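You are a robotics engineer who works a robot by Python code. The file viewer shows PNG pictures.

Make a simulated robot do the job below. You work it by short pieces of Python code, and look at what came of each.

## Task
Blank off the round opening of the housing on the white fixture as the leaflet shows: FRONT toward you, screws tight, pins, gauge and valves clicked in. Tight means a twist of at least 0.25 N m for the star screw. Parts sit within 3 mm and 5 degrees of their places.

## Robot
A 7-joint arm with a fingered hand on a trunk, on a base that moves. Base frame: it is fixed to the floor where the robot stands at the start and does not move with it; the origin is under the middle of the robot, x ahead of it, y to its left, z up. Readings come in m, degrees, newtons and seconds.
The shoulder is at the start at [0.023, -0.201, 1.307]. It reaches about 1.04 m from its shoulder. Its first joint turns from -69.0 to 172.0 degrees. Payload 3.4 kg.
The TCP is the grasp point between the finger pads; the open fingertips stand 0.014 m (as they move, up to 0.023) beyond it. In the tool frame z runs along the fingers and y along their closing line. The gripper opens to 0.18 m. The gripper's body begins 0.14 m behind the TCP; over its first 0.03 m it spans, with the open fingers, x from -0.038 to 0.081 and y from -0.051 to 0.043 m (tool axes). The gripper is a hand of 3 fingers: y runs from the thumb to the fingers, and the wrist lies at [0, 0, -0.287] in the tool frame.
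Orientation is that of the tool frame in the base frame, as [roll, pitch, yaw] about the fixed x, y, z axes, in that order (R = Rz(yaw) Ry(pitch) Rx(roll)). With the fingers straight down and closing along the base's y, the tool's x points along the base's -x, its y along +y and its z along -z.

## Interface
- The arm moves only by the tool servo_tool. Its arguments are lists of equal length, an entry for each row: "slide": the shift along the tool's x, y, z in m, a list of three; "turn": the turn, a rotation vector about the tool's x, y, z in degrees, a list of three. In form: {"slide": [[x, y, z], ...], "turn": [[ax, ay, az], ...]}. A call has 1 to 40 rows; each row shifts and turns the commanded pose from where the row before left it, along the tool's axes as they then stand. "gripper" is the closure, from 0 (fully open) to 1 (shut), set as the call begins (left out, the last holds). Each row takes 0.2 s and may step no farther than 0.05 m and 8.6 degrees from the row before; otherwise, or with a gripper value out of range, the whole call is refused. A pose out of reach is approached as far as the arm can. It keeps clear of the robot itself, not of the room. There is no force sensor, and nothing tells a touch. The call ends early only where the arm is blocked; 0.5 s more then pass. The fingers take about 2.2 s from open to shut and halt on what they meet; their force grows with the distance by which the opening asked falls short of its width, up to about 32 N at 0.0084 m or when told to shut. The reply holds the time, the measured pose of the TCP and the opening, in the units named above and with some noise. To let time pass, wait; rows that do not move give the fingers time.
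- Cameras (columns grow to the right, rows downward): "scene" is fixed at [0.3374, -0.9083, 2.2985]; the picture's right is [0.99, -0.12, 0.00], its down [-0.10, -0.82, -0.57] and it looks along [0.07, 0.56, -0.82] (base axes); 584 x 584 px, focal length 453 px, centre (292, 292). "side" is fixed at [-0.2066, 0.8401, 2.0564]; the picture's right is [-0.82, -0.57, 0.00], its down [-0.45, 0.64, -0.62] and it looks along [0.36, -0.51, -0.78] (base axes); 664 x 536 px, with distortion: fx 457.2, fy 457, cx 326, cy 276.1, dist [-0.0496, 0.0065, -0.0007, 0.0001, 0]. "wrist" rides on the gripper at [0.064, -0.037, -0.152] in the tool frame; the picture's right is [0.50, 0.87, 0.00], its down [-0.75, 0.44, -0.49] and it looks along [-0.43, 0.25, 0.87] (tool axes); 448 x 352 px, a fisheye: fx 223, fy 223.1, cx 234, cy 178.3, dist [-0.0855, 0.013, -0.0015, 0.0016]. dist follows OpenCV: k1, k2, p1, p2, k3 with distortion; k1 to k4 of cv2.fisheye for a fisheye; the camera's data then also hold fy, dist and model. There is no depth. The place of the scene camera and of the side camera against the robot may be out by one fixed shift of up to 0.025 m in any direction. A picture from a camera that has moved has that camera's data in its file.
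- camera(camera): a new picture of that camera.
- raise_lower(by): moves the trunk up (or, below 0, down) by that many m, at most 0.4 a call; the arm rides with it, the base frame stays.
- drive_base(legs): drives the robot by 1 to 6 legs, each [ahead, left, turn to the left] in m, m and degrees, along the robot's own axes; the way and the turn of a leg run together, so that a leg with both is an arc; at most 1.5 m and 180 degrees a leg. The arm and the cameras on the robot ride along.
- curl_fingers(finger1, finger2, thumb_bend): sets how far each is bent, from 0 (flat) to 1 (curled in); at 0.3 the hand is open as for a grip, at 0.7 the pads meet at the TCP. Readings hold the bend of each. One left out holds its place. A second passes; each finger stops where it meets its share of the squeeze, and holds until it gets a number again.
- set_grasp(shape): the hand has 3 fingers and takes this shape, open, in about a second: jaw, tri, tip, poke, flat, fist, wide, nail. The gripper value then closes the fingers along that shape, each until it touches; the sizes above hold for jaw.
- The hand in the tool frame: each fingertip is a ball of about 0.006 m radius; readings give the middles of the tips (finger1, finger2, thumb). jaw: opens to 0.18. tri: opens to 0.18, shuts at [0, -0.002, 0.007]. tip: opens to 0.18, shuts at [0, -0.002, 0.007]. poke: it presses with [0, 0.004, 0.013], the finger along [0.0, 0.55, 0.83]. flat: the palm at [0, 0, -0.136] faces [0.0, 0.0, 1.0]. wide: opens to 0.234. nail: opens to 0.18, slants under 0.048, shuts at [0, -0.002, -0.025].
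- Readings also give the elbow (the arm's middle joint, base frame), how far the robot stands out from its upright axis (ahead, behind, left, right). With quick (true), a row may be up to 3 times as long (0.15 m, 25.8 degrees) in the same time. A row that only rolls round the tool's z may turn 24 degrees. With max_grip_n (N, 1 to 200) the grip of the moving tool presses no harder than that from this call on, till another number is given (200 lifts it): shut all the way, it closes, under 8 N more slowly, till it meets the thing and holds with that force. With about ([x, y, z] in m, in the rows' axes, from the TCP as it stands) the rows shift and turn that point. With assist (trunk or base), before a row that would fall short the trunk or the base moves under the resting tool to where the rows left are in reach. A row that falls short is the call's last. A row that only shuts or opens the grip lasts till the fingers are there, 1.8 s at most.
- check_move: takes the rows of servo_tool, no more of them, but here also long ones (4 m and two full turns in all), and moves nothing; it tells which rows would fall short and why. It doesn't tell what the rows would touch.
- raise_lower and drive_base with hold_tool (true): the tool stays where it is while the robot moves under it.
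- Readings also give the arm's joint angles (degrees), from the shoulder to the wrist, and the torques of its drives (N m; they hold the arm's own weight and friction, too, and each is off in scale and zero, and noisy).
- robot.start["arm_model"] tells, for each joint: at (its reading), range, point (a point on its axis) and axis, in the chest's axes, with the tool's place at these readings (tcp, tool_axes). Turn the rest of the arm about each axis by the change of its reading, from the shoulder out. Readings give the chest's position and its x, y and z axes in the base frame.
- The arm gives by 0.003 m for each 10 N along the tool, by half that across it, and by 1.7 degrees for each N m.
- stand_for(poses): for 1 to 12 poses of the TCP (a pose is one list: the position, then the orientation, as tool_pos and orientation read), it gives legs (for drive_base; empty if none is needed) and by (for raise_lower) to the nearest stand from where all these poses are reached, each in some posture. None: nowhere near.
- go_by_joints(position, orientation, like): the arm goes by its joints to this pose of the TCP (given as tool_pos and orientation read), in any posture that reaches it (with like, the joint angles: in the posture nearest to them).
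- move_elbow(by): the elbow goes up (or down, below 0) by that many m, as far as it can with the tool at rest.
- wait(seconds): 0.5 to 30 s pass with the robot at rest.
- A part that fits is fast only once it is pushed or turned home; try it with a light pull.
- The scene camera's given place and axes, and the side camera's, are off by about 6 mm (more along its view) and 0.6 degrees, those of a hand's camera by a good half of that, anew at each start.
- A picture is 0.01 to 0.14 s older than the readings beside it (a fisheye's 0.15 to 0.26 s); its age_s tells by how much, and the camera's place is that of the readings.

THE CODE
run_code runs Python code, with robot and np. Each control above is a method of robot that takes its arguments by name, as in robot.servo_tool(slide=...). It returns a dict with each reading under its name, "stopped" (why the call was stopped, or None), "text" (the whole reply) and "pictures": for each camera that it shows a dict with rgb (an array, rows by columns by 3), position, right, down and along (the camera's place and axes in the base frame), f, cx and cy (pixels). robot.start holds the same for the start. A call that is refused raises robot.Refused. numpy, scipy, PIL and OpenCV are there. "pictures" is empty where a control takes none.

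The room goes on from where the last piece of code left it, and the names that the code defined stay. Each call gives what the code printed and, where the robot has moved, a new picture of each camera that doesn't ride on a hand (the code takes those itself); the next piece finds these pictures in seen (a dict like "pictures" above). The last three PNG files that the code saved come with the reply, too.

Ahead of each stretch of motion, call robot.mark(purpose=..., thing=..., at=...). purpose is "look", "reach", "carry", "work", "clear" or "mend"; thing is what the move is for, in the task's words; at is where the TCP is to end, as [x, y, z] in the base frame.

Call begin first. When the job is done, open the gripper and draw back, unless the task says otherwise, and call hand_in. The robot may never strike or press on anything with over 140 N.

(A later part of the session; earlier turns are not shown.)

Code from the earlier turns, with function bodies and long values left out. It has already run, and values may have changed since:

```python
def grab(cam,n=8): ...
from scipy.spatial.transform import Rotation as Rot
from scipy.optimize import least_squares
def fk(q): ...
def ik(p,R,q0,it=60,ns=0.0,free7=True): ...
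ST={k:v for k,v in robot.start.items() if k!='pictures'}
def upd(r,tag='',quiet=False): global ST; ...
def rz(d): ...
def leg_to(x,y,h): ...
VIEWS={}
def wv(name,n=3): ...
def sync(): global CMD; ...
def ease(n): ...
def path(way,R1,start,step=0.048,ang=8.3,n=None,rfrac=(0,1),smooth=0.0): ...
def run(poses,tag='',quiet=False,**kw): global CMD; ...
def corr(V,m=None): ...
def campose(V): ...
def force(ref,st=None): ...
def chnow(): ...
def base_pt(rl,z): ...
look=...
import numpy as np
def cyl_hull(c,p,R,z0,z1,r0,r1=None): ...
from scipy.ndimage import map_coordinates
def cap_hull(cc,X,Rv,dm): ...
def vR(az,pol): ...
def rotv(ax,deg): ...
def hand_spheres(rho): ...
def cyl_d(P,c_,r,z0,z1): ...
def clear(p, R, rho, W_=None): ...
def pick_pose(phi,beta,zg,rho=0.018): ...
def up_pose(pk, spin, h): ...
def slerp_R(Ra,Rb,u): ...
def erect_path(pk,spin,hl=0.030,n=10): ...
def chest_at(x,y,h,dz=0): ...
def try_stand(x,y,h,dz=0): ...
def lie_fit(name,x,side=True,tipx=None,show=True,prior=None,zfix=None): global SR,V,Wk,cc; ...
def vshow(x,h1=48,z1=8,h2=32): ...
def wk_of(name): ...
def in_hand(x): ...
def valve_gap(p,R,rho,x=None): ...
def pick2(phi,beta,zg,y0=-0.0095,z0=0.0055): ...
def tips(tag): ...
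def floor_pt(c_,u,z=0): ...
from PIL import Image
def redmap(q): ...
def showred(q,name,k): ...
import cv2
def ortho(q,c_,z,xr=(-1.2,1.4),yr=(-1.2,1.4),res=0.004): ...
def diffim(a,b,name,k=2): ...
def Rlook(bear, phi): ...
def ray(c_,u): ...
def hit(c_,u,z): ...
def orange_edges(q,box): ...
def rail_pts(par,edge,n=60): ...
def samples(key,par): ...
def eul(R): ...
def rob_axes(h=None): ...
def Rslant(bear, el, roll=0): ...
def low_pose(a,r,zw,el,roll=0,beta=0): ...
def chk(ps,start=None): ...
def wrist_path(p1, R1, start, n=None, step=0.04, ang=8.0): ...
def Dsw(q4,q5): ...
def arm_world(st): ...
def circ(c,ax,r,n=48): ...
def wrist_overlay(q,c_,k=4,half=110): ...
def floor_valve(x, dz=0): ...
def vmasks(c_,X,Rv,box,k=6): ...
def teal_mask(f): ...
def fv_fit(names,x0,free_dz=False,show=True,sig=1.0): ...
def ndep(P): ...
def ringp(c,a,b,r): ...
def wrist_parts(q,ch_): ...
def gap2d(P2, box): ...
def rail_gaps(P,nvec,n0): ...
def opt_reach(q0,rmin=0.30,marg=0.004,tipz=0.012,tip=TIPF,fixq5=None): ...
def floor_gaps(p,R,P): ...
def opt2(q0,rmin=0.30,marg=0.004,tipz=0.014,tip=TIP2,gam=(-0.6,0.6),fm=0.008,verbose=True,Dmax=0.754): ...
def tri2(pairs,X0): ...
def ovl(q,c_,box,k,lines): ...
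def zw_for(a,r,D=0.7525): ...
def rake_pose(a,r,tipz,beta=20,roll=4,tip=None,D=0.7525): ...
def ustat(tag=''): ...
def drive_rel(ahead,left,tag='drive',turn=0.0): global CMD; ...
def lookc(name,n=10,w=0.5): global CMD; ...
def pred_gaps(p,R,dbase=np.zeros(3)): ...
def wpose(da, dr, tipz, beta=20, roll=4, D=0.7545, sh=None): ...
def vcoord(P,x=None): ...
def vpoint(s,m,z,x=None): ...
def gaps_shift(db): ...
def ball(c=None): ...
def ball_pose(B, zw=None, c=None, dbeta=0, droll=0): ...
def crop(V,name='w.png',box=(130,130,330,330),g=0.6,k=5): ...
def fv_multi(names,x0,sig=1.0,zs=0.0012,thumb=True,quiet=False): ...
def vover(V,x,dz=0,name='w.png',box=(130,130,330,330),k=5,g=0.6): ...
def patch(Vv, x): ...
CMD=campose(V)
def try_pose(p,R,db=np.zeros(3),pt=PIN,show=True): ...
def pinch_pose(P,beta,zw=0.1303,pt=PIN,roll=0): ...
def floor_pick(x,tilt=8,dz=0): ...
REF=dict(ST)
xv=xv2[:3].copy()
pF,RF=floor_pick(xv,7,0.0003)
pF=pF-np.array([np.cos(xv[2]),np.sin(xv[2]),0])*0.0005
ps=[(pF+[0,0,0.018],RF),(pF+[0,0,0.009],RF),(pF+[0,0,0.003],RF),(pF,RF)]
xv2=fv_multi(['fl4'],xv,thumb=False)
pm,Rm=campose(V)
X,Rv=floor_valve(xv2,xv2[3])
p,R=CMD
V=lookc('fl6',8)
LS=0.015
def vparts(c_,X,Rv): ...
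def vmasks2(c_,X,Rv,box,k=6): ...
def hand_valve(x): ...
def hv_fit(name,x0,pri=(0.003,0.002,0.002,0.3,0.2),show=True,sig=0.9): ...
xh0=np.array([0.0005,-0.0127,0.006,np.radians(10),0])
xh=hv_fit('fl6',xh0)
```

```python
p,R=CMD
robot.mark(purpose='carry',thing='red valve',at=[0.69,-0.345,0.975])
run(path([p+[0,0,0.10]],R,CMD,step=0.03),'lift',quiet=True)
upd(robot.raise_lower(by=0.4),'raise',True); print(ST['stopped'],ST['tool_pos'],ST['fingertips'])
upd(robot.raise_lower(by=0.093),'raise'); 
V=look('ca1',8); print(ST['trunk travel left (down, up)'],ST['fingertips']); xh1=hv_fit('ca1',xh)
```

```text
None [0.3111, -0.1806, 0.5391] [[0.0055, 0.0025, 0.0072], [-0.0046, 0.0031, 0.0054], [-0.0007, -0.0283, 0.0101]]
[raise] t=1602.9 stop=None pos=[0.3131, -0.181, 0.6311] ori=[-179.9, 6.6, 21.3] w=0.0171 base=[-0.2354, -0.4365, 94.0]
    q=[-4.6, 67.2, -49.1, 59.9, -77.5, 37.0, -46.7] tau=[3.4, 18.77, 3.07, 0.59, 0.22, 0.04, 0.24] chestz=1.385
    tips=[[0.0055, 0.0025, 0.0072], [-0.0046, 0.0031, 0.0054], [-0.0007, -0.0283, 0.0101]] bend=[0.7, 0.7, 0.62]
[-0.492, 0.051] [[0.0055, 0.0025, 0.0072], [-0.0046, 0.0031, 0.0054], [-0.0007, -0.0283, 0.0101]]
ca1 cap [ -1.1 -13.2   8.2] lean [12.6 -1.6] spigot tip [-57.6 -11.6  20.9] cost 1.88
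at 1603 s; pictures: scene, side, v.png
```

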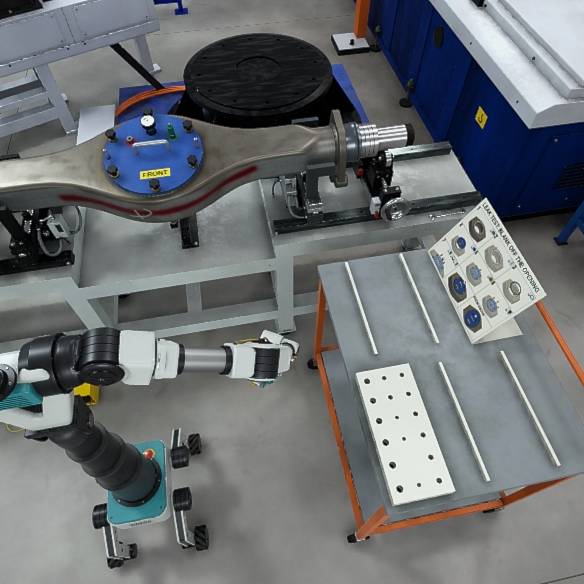

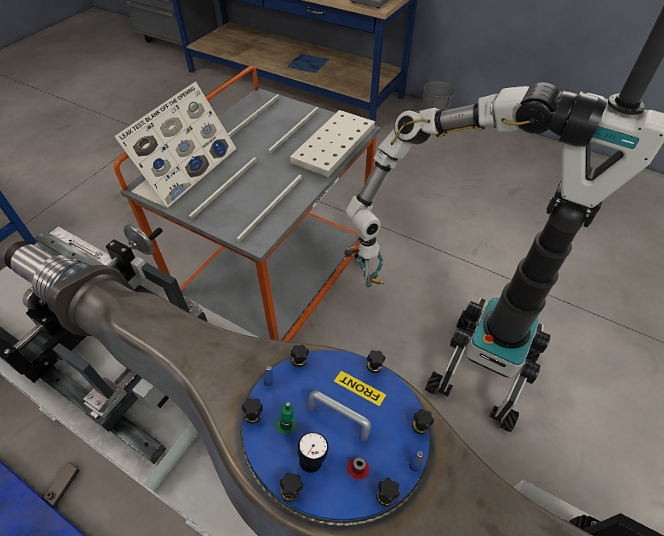

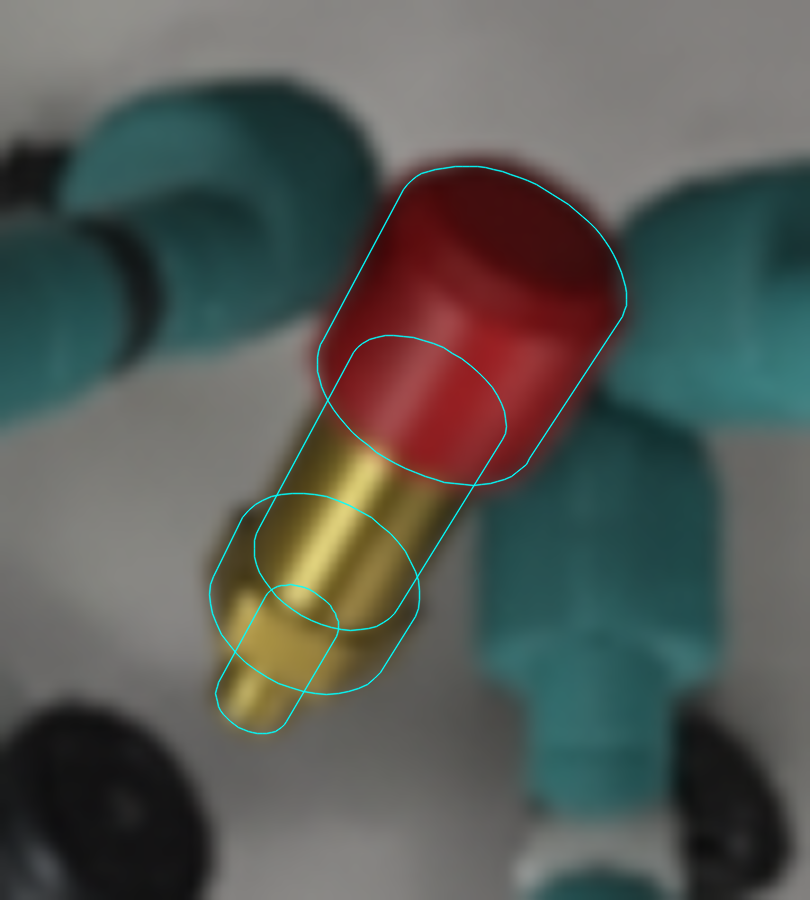

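```python
xh=xh1.copy(); HOLE=np.array([0.7017,-0.346,0.932])
def Rup(bear,x=None):
    # tool orientation that holds the valve upright, tool z toward this bearing
    v=hand_valve(xh if x is None else x)[1][:,2]; zt=np.array([0,0,1.]); f=zt-v*(v@zt); f/=np.linalg.norm(f); Bt=np.c_[f,np.cross(v,f),v]
    return rz(bear)@Bt.T
def tip_t(x=None): X,Rv=hand_valve(xh if x is None else x); return X-Rv[:,2]*LS
sync(); q0=np.array(ST['joint angles']); ch=chnow(); x,y,h=ST['robot x, y, heading']
def jpath(q0,q1,ch,start,step=0.04,ang=7.0):
    pp,RR,_,_=fk(q0); off=start[0]-(ch[0]+ch[1]@pp); Ro=start[1]@(ch[1]@RR).T; m=4
    while True:
        out=[]
        for u in ease(m):
            pp,RR,_,_=fk(q0+(q1-q0)*u); out.append((ch[0]+ch[1]@pp+off*(1-u),slerp_R(Ro,np.eye(3),u)@ch[1]@RR))
        al=[start]+out
        if max(np.linalg.norm(a[0]-b[0]) for a,b in zip(al,al[1:]))<=step and max(np.degrees(Rot.from_matrix(a[1].T@b[1]).magnitude()) for a,b in zip(al,al[1:]))<=ang: return out
        m+=1
for rel_,db in (((0.24,-0.74),-41),((0.24,-0.74),-55),((0.2,-0.78),-60),((0.2,-0.8),-70),((0.15,-0.82),-75)):
    R1=Rup(h+db); P=base_pt(rel_,1.08); q1,e=ik(ch[1].T@(P-ch[0]),ch[1].T@R1,np.array([8,100,-104,95,-50,-90,-88.]),it=300,ns=0.03)
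    q2,e2=ik(ch[1].T@(P-[0,0,0.11]-ch[0]),ch[1].T@R1,q1,it=300,ns=0.03)
    ps=jpath(q0,q1,ch,CMD); T=np.array([p for p,R in ps]); low=T[T[:,2]<1.0]
    print(rel_,db,q1.round(),q2.round(),round(e,4),len(ps),'max n while low',ndep(low).max().round(3),chk(ps)[:150])
```

```text
(0.24, -0.74) -41 [  1. 112. -95. 111. -52. -80. -85.] [ -9.  95. -87.  97. -49. -83. -86.] 0.0 20 max n while low -0.128 every row is in reach
(0.24, -0.74) -55 [  4. 111. -92. 120. -34. -84. -96.] [ -6.  94. -83. 105. -33. -87. -95.] 0.0 21 max n while low -0.147 every row is in reach
(0.2, -0.78) -60 [  1. 112. -93. 117. -31. -83. -89.] [ -8.  95. -85. 103. -29. -86. -90.] 0.0 22 max n while low -0.106 every row is in reach
(0.2, -0.8) -70 [  3. 111. -88. 118. -18. -83. -95.] [ -6.  94. -81. 104. -18. -86. -95.] 0.0 23 max n while low -0.086 every row is in reach
(0.15, -0.82) -75 [ -0. 112. -90. 117. -15. -83. -89.] [ -9.  95. -83. 103. -14. -86. -89.] 0.0 24 max n while low -0.063 every row is in reach
at 1603 s; pictures: scene, side
```

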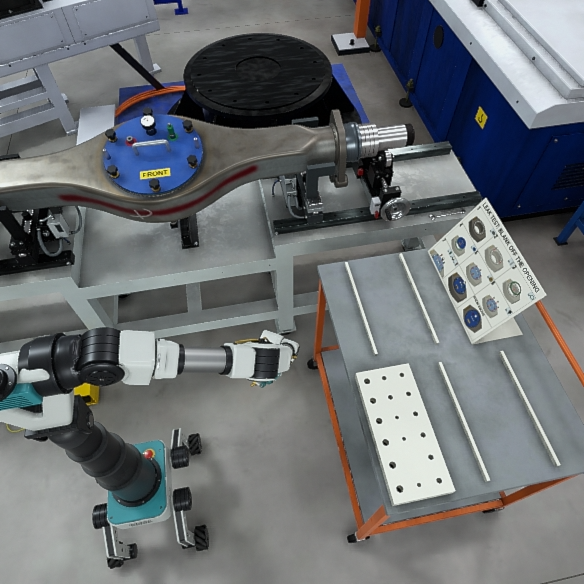

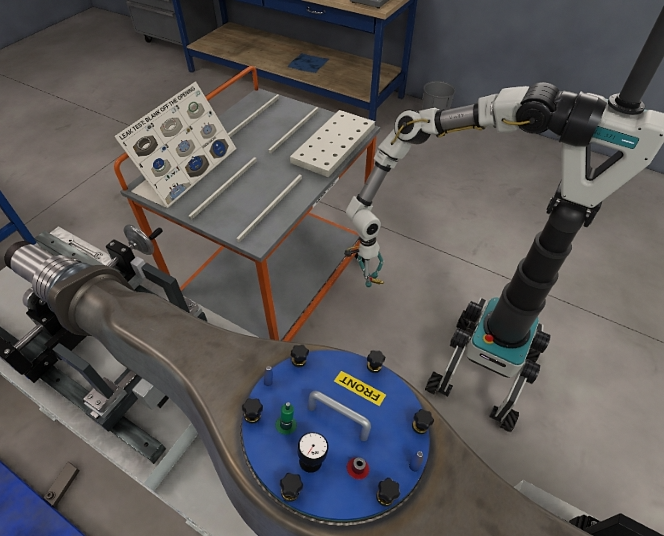

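```python
R1=Rup(h-55); P=base_pt((0.24,-0.74),1.07); q1,e=ik(ch[1].T@(P-ch[0]),ch[1].T@R1,np.array([4,111,-92,120,-34,-84,-96.]),it=300,ns=0.03)
ps=jpath(q0,q1,ch,CMD,step=0.035,ang=6.0); print(len(ps),chk(ps))
run(ps,'upright',quiet=True); print(ST['stopped'],ST['tool_pos'],ST['joint angles'],ST['fingertips'])
V=look('ca2',8); xh2=hv_fit('ca2',xh,show=False)
if ST['stopped'] is None and abs(ST['fingertips'][2][1]+0.028)<0.004:
    Rt_=Rup(5,xh2); T_=HOLE-Rt_@tip_t(xh2); b=T_[:2]-(rz(60)@np.array([0.24,-0.74,0]))[:2]; print(T_,b)
    upd(robot.drive_base(legs=[leg_to(b[0],b[1],60)]),'to tray')
    V=look('ca3',8); xh3=hv_fit('ca3',xh2,show=False); Image.fromarray(V['rgb']).resize((1344,1056),Image.LANCZOS).save('w.png')
```

```text
23 every row is in reach
None [0.4852, -0.1467, 1.0706] [-8.6, 110.1, -83.2, 120.2, -32.4, -87.5, -92.0] [[0.0055, 0.0025, 0.0072], [-0.0049, 0.0023, 0.006], [-0.0007, -0.0283, 0.0101]]
ca2 cap [ -1.6 -13.    8.7] lean [15.1 -1.1] spigot tip [-57.6 -11.9  23.8] cost 16.89
[ 0.6948 -0.3597  0.9935] [-0.066  -0.1975]
[to tray] t=1612.5 stop=None pos=[0.6947, -0.3596, 1.0698] ori=[-172.0, -77.2, -2.7] w=0.0164 base=[-0.0713, -0.2049, 60.4]
    q=[-8.6, 110.0, -83.2, 120.0, -32.4, -87.5, -92.0] tau=[1.11, 17.05, -0.78, 0.8, -0.56, -0.82, 0.3] chestz=1.3865
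    tips=[[0.0055, 0.0025, 0.0072], [-0.0049, 0.0023, 0.006], [-0.0007, -0.0283, 0.0101]] bend=[0.7, 0.7, 0.62]
ca3 cap [ -1.2 -13.3   8.3] lean [15.2 -1.4] spigot tip [-57.1 -11.9  23.5] cost 1.81
at 1613 s; pictures: scene, side, w.png
```

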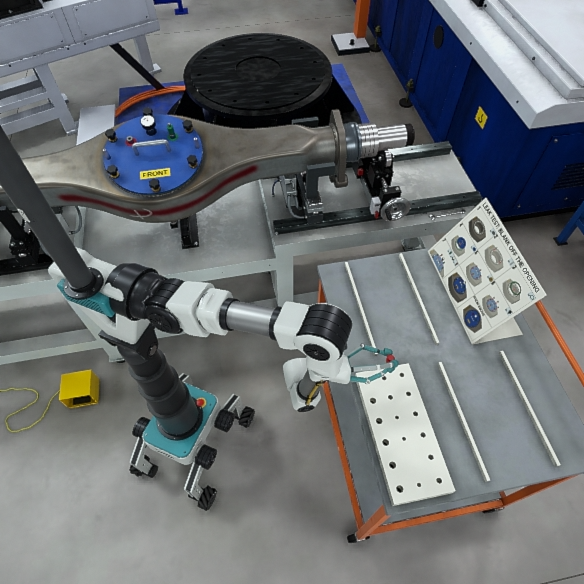

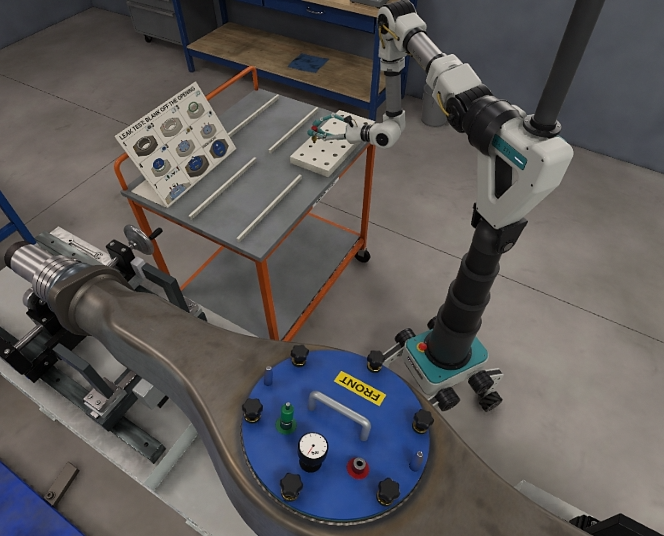

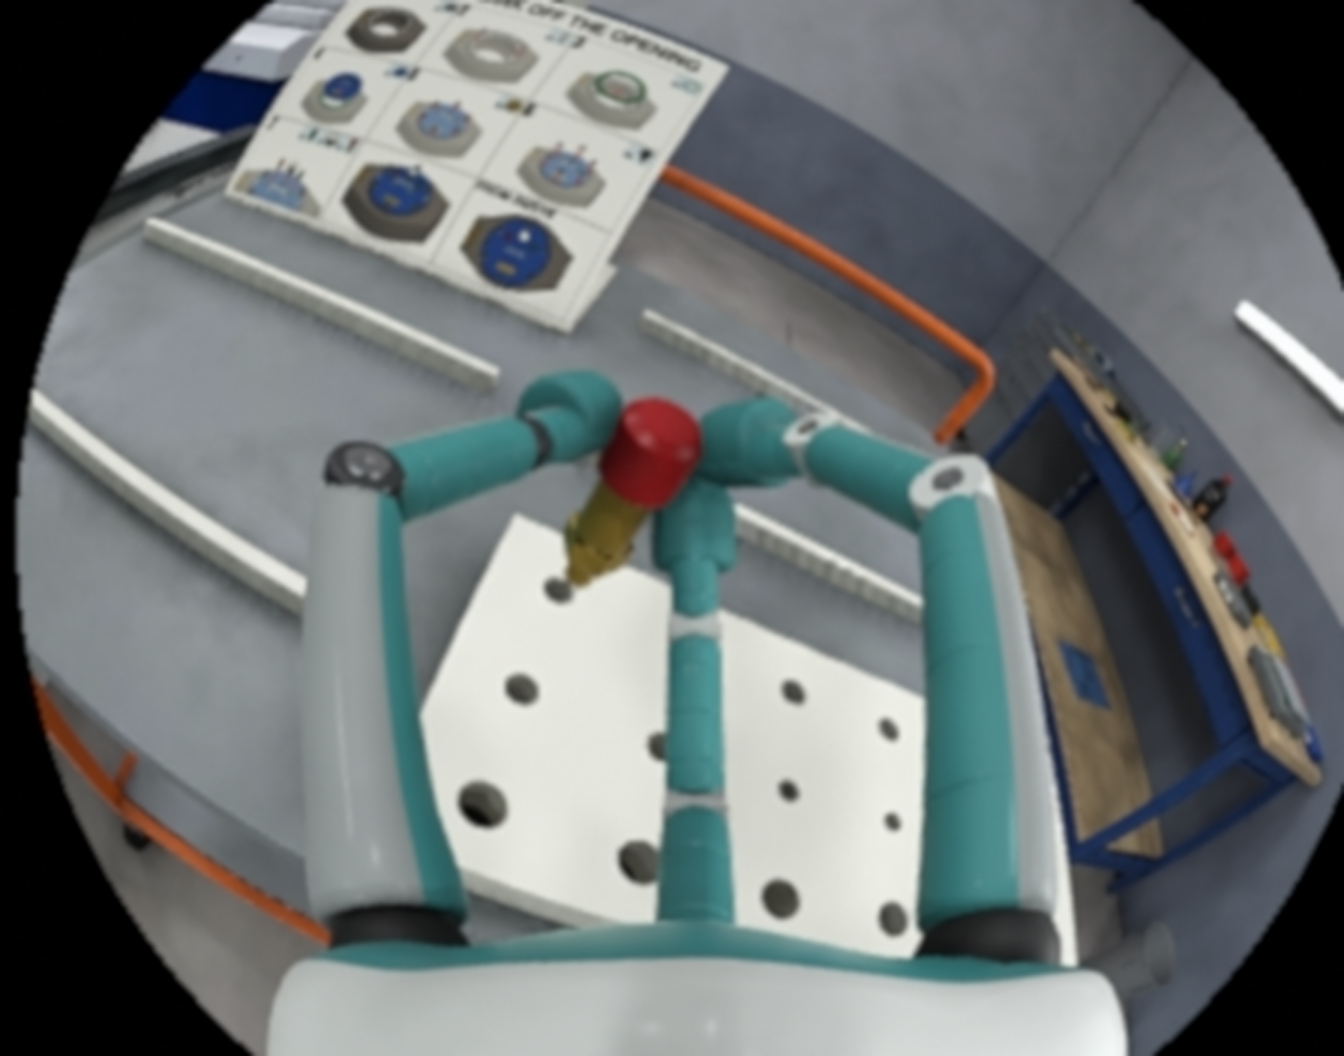

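```python
xh=xh3.copy()
def hole_fit(Vv,H0,r0=0.007):
    c_=corr(Vv); res_=0.0002; xs=(H0[0]-0.016,H0[0]+0.016); ys=(H0[1]-0.016,H0[1]+0.016)
    o=ortho(Vv['f32'],c_,0.932,xs,ys,res_); g=o.mean(2); br=(o[...,0]-o[...,2])/(o.sum(2)+30)>0.1
    lev=0.5*(np.percentile(g,85)+np.percentile(g,4)); pts=[]; cx=cy=g.shape[0]/2
    for it in range(2):
        pts=[]
        for a in np.linspace(0,2*np.pi,48,endpoint=False):
            rr=np.arange(0.003,0.0115,0.0001)/res_; U=cx+rr*np.cos(a); Vq_=cy+rr*np.sin(a); v=map_coordinates(g,[Vq_,U],order=1,mode='nearest'); b=map_coordinates(br.astype(float),[Vq_,U],order=1,mode='nearest')
            j=np.where((v[:-1]<lev)&(v[1:]>=lev))[0]
            if len(j) and b[max(j[-1]-12,0):j[-1]+12].max()<0.5: pts.append((U[j[-1]],Vq_[j[-1]]))
        pts=np.array(pts); s=least_squares(lambda x:np.r_[np.hypot(*(pts-x[:2]).T)-x[2],(x[2]-r0/res_)*1.0],[cx,cy,r0/res_],loss='soft_l1'); cx,cy=s.x[:2]
    H=np.array([xs[0]+cx*res_,ys[1]-cy*res_,0.932]); print('hole',H.round(4),'r',round(s.x[2]*res_*1e3,1),'n',len(pts)); return H
H=hole_fit(V,HOLE)
Rt_=Rup(5); pT=H+[0,0,0.010]-Rt_@tip_t()
hs=hand_spheres([0.007,0.007,0.028]); print('lowest over tray at seat',((H-[0,0,LS]-Rt_@tip_t()+hs[:,:3]@Rt_.T)[:,2]-hs[:,3]).min()-0.932)
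ps=path([pT],Rt_,CMD,step=0.025); print(len(ps),chk(ps))
run(ps,'over hole',quiet=True); V=lookc('ca4',12); REF=dict(ST)
xh=hv_fit('ca4',xh,show=False); H=hole_fit(V,H); pm,Rm=campose(V); print('tip-hole',((pm+Rm@tip_t()-H)*1e3).round(1),'axis',(Rm@hand_valve(xh)[1][:,2]).round(3))
crop(V,box=(140,100,280,240),g=1,k=7)
S=grab('scene',16); D=grab('side',16)
Image.fromarray(np.hstack([cv2.resize(S['rgb'][345:395,360:410],None,fx=16,fy=16,interpolation=cv2.INTER_CUBIC),cv2.resize(D['rgb'][125:175,290:340],None,fx=16,fy=16,interpolation=cv2.INTER_CUBIC)])).save('s.png')
```

```text
hole [ 0.7008 -0.3465  0.932 ] r 7.2 n 48
lowest over tray at seat 0.011118636311495456
4 every row is in reach
ca4 cap [ -0.4 -13.3   7.2] lean [14.  -1.2] spigot tip [-56.6 -12.1  21.3] cost 1.72
hole [ 0.7008 -0.3463  0.932 ] r 7.3 n 38
tip-hole [-0.8  1.8 10.6] axis [ 0.018 -0.005  1.   ]
at 1615 s; pictures: scene, side, w.png, s.png
```

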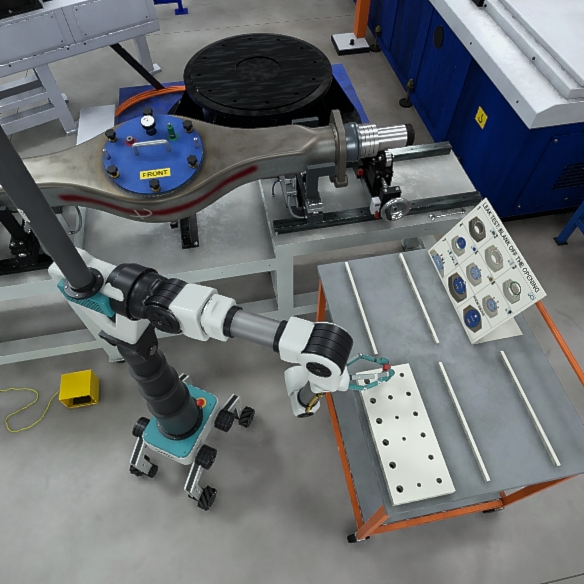

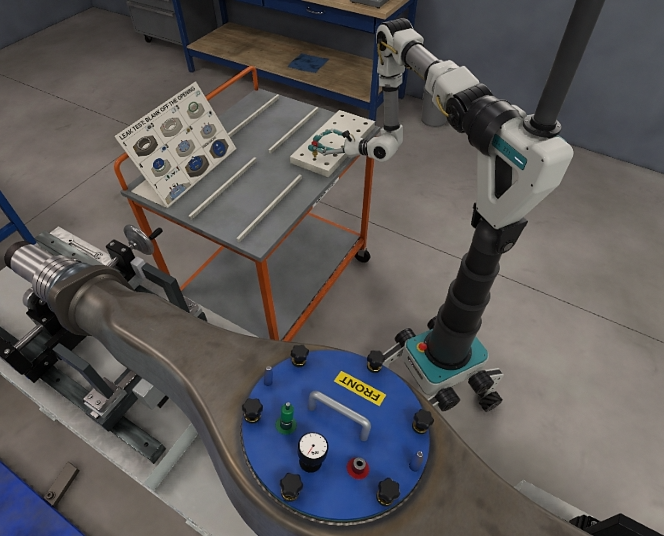

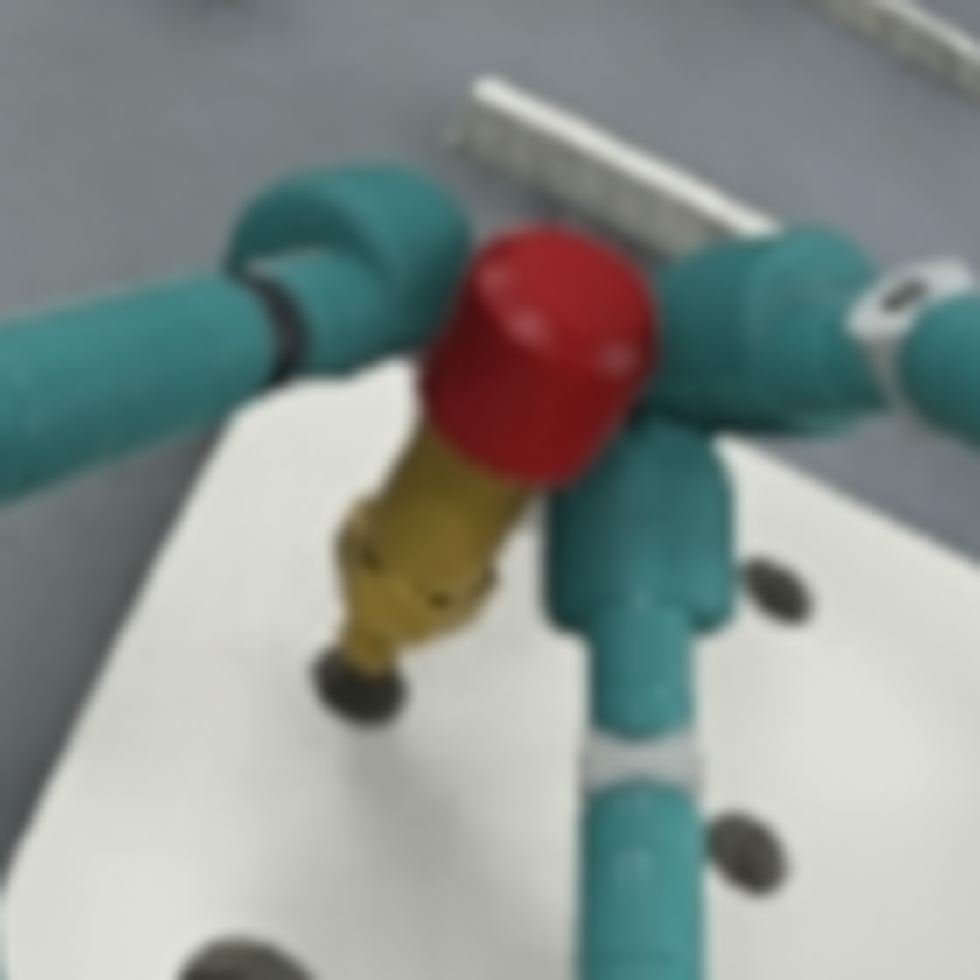

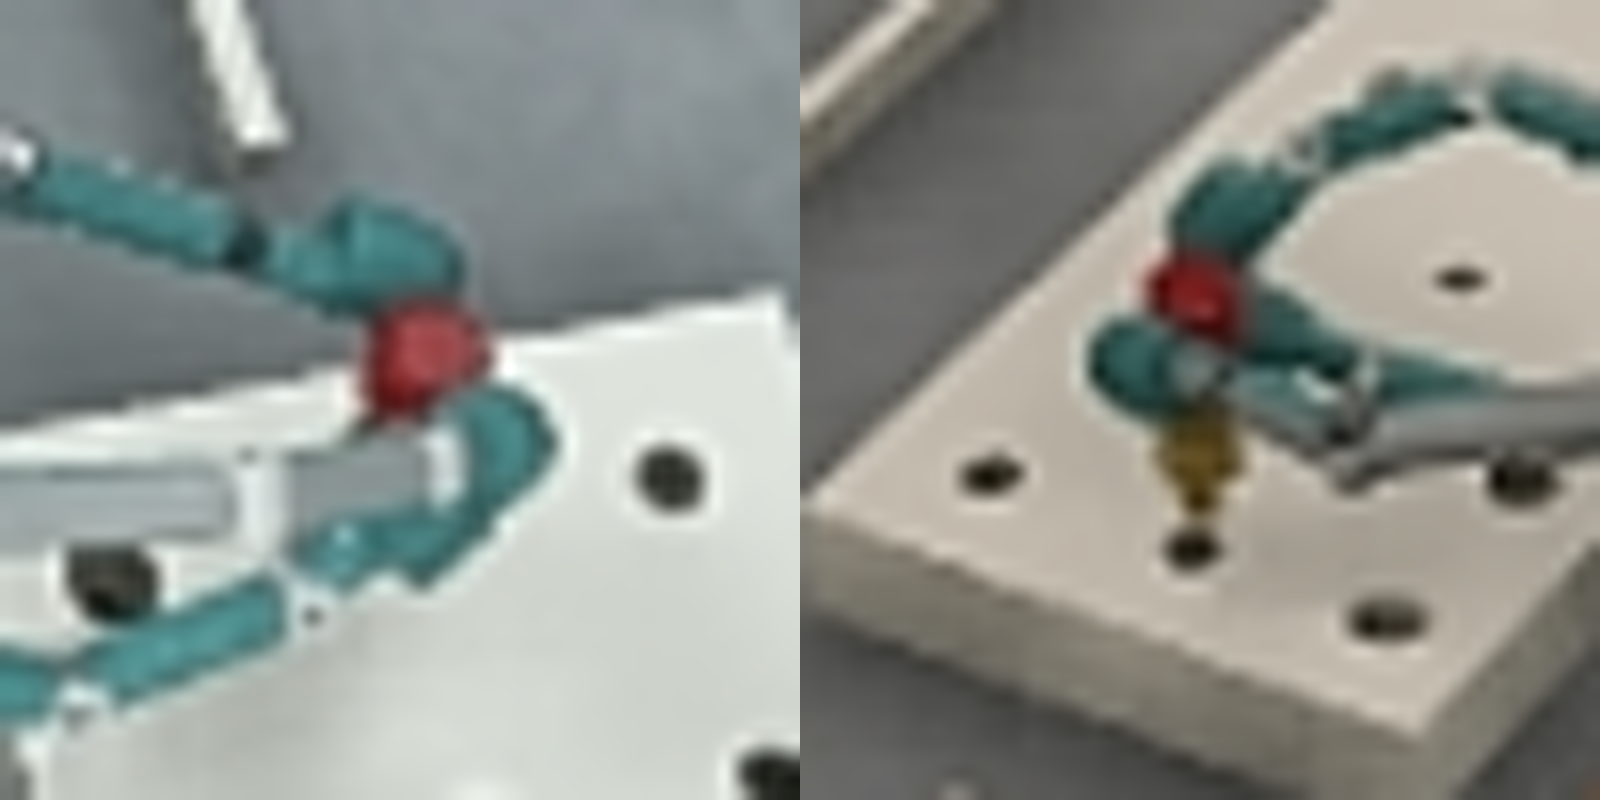

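```python
p,R=CMD; p=p+[0.002,-0.0013,0]
run([(p-[0,0,d],R) for d in (0.004,0.008,0.012,0.0155)],'enter',quiet=True); V=lookc('ca5',8)
x_=hv_fit('ca5',xh,show=False); pm,Rm=campose(V); e_=(pm+Rm@tip_t(x_)-H)*1e3; F=force(REF)[:3]; print('tip-hole',e_.round(1),'F',F)
crop(V,'a.png',box=(140,100,280,240),g=1,k=6)
if F[2]<2.5 and e_[2]<-3 and abs(x_[3]-xh[3])<0.06:
    dz=(e_[2]+15.3)*1e-3; p,R=CMD
    run([(p-[0,0,dz*u],R) for u in (0.35,0.7,0.9,1.0)],'seat',quiet=True); V=lookc('ca6',8)
    x_=hv_fit('ca6',xh,show=False); pm,Rm=campose(V); print('tip-hole',((pm+Rm@tip_t(x_)-H)*1e3).round(1),'F',force(REF)[:3]); crop(V,'b.png',box=(140,100,280,240),g=1,k=6)
D=grab('side',16); Image.fromarray(cv2.resize(D['rgb'][125:175,290:340],None,fx=16,fy=16,interpolation=cv2.INTER_CUBIC)).save('s.png')
```

```text
ca5 cap [ -0.9 -13.2   8. ] lean [15.2 -1.1] spigot tip [-56.8 -12.   23.3] cost 1.52
tip-hole [ 1.9 -1.5 -5.3] F [ 0.25  0.22 -0.32]
ca6 cap [ -1.3 -13.1   8.8] lean [18.6 -1.7] spigot tip [-56.3 -11.4  27.2] cost 1.64
tip-hole [  4.   -1.9 -16.1] F [ 0.58 -0.08 -0.09]
at 1618 s; pictures: scene, side, a.png, b.png, s.png
```

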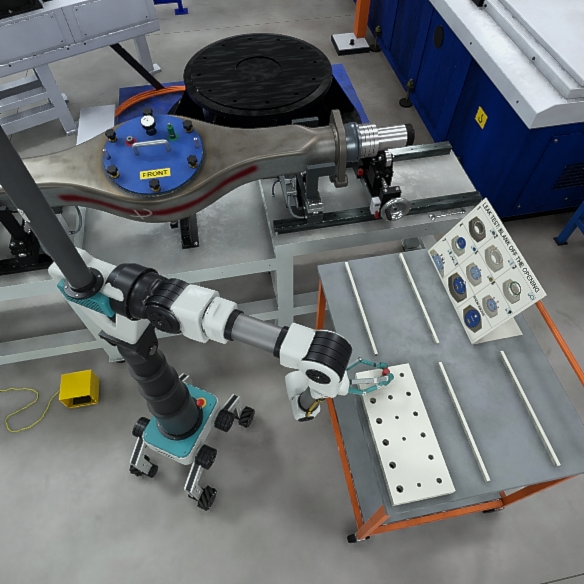

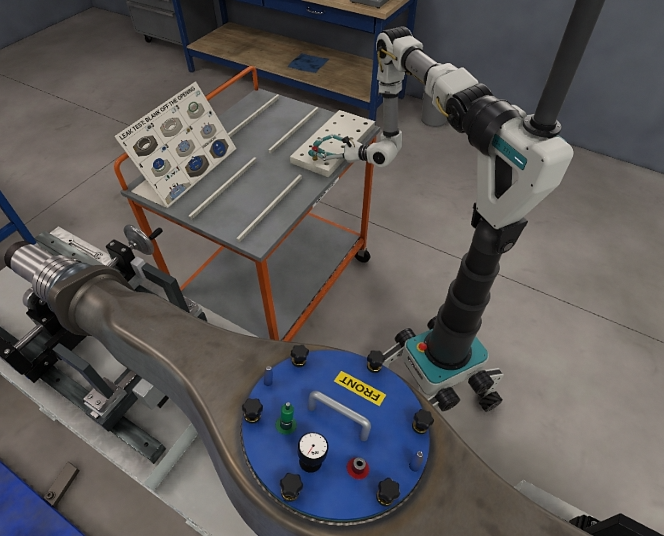

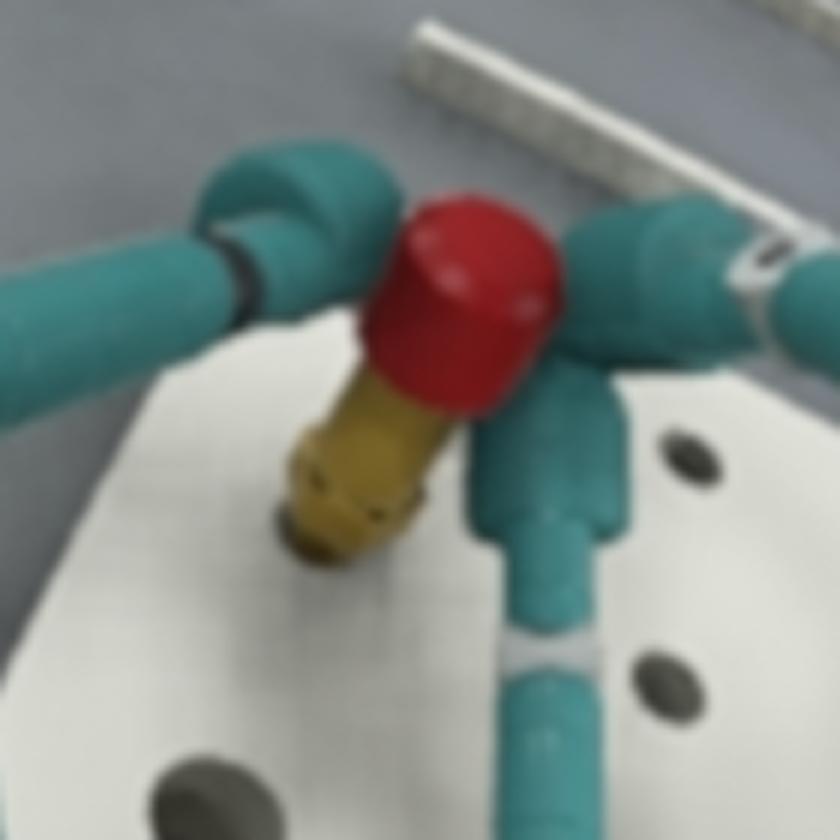

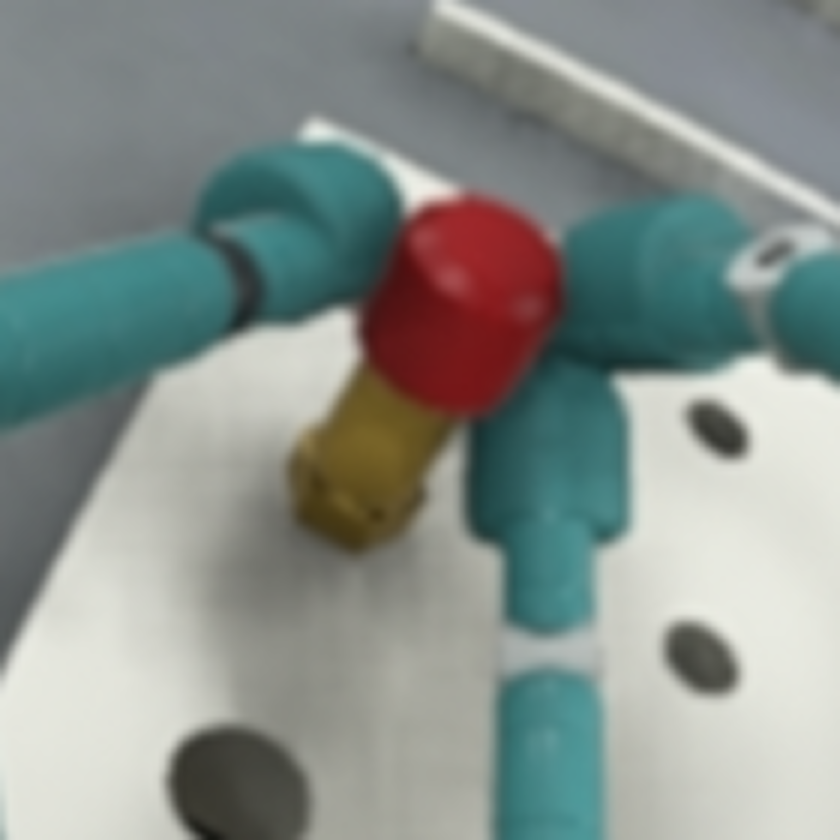

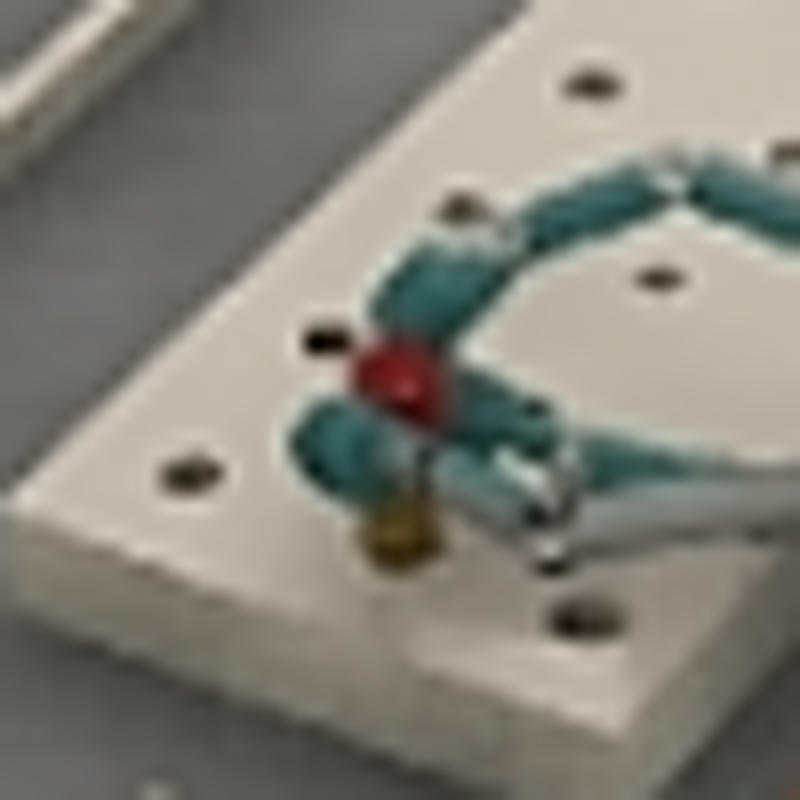

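```python
robot.mark(purpose='clear',thing='red valve',at=[0.64,-0.35,1.10])
upd(robot.curl_fingers(finger1=0.66,finger2=0.685,thumb_bend=0.555),'release',True); print(ST['fingertips'])
V=lookc('ca7',6); print(ST['fingertips'],force(REF)[:3]); crop(V,'a.png',box=(140,100,280,240),g=1,k=6)
if ST['fingertips'][2][1]<-0.036:
    p,R=CMD; up=np.array([0,0,1.])
    ps=[(p+R[:,1]*0.002+up*0.001,R),(p+R[:,1]*0.003+up*0.006-R[:,2]*0.006,R),(p+R[:,1]*0.003+up*0.016-R[:,2]*0.02,R),(p+R[:,1]*0.003+up*0.035-R[:,2]*0.04,R),(p+R[:,1]*0.003+up*0.06-R[:,2]*0.055,R)]
    run(ps,'back',quiet=True); V=look('ca8',6); crop(V,'b.png',box=(120,100,300,280),g=1,k=5)
```

```text
[[0.0137, 0.0068, 0.0072], [-0.0097, 0.0059, 0.0073], [0.0001, -0.0417, 0.0082]]
[[0.0137, 0.0068, 0.0072], [-0.0097, 0.0059, 0.0073], [0.0003, -0.04, 0.0079]] [0.52 0.08 0.5 ]
at 1621 s; pictures: scene, side, a.png, b.png
```

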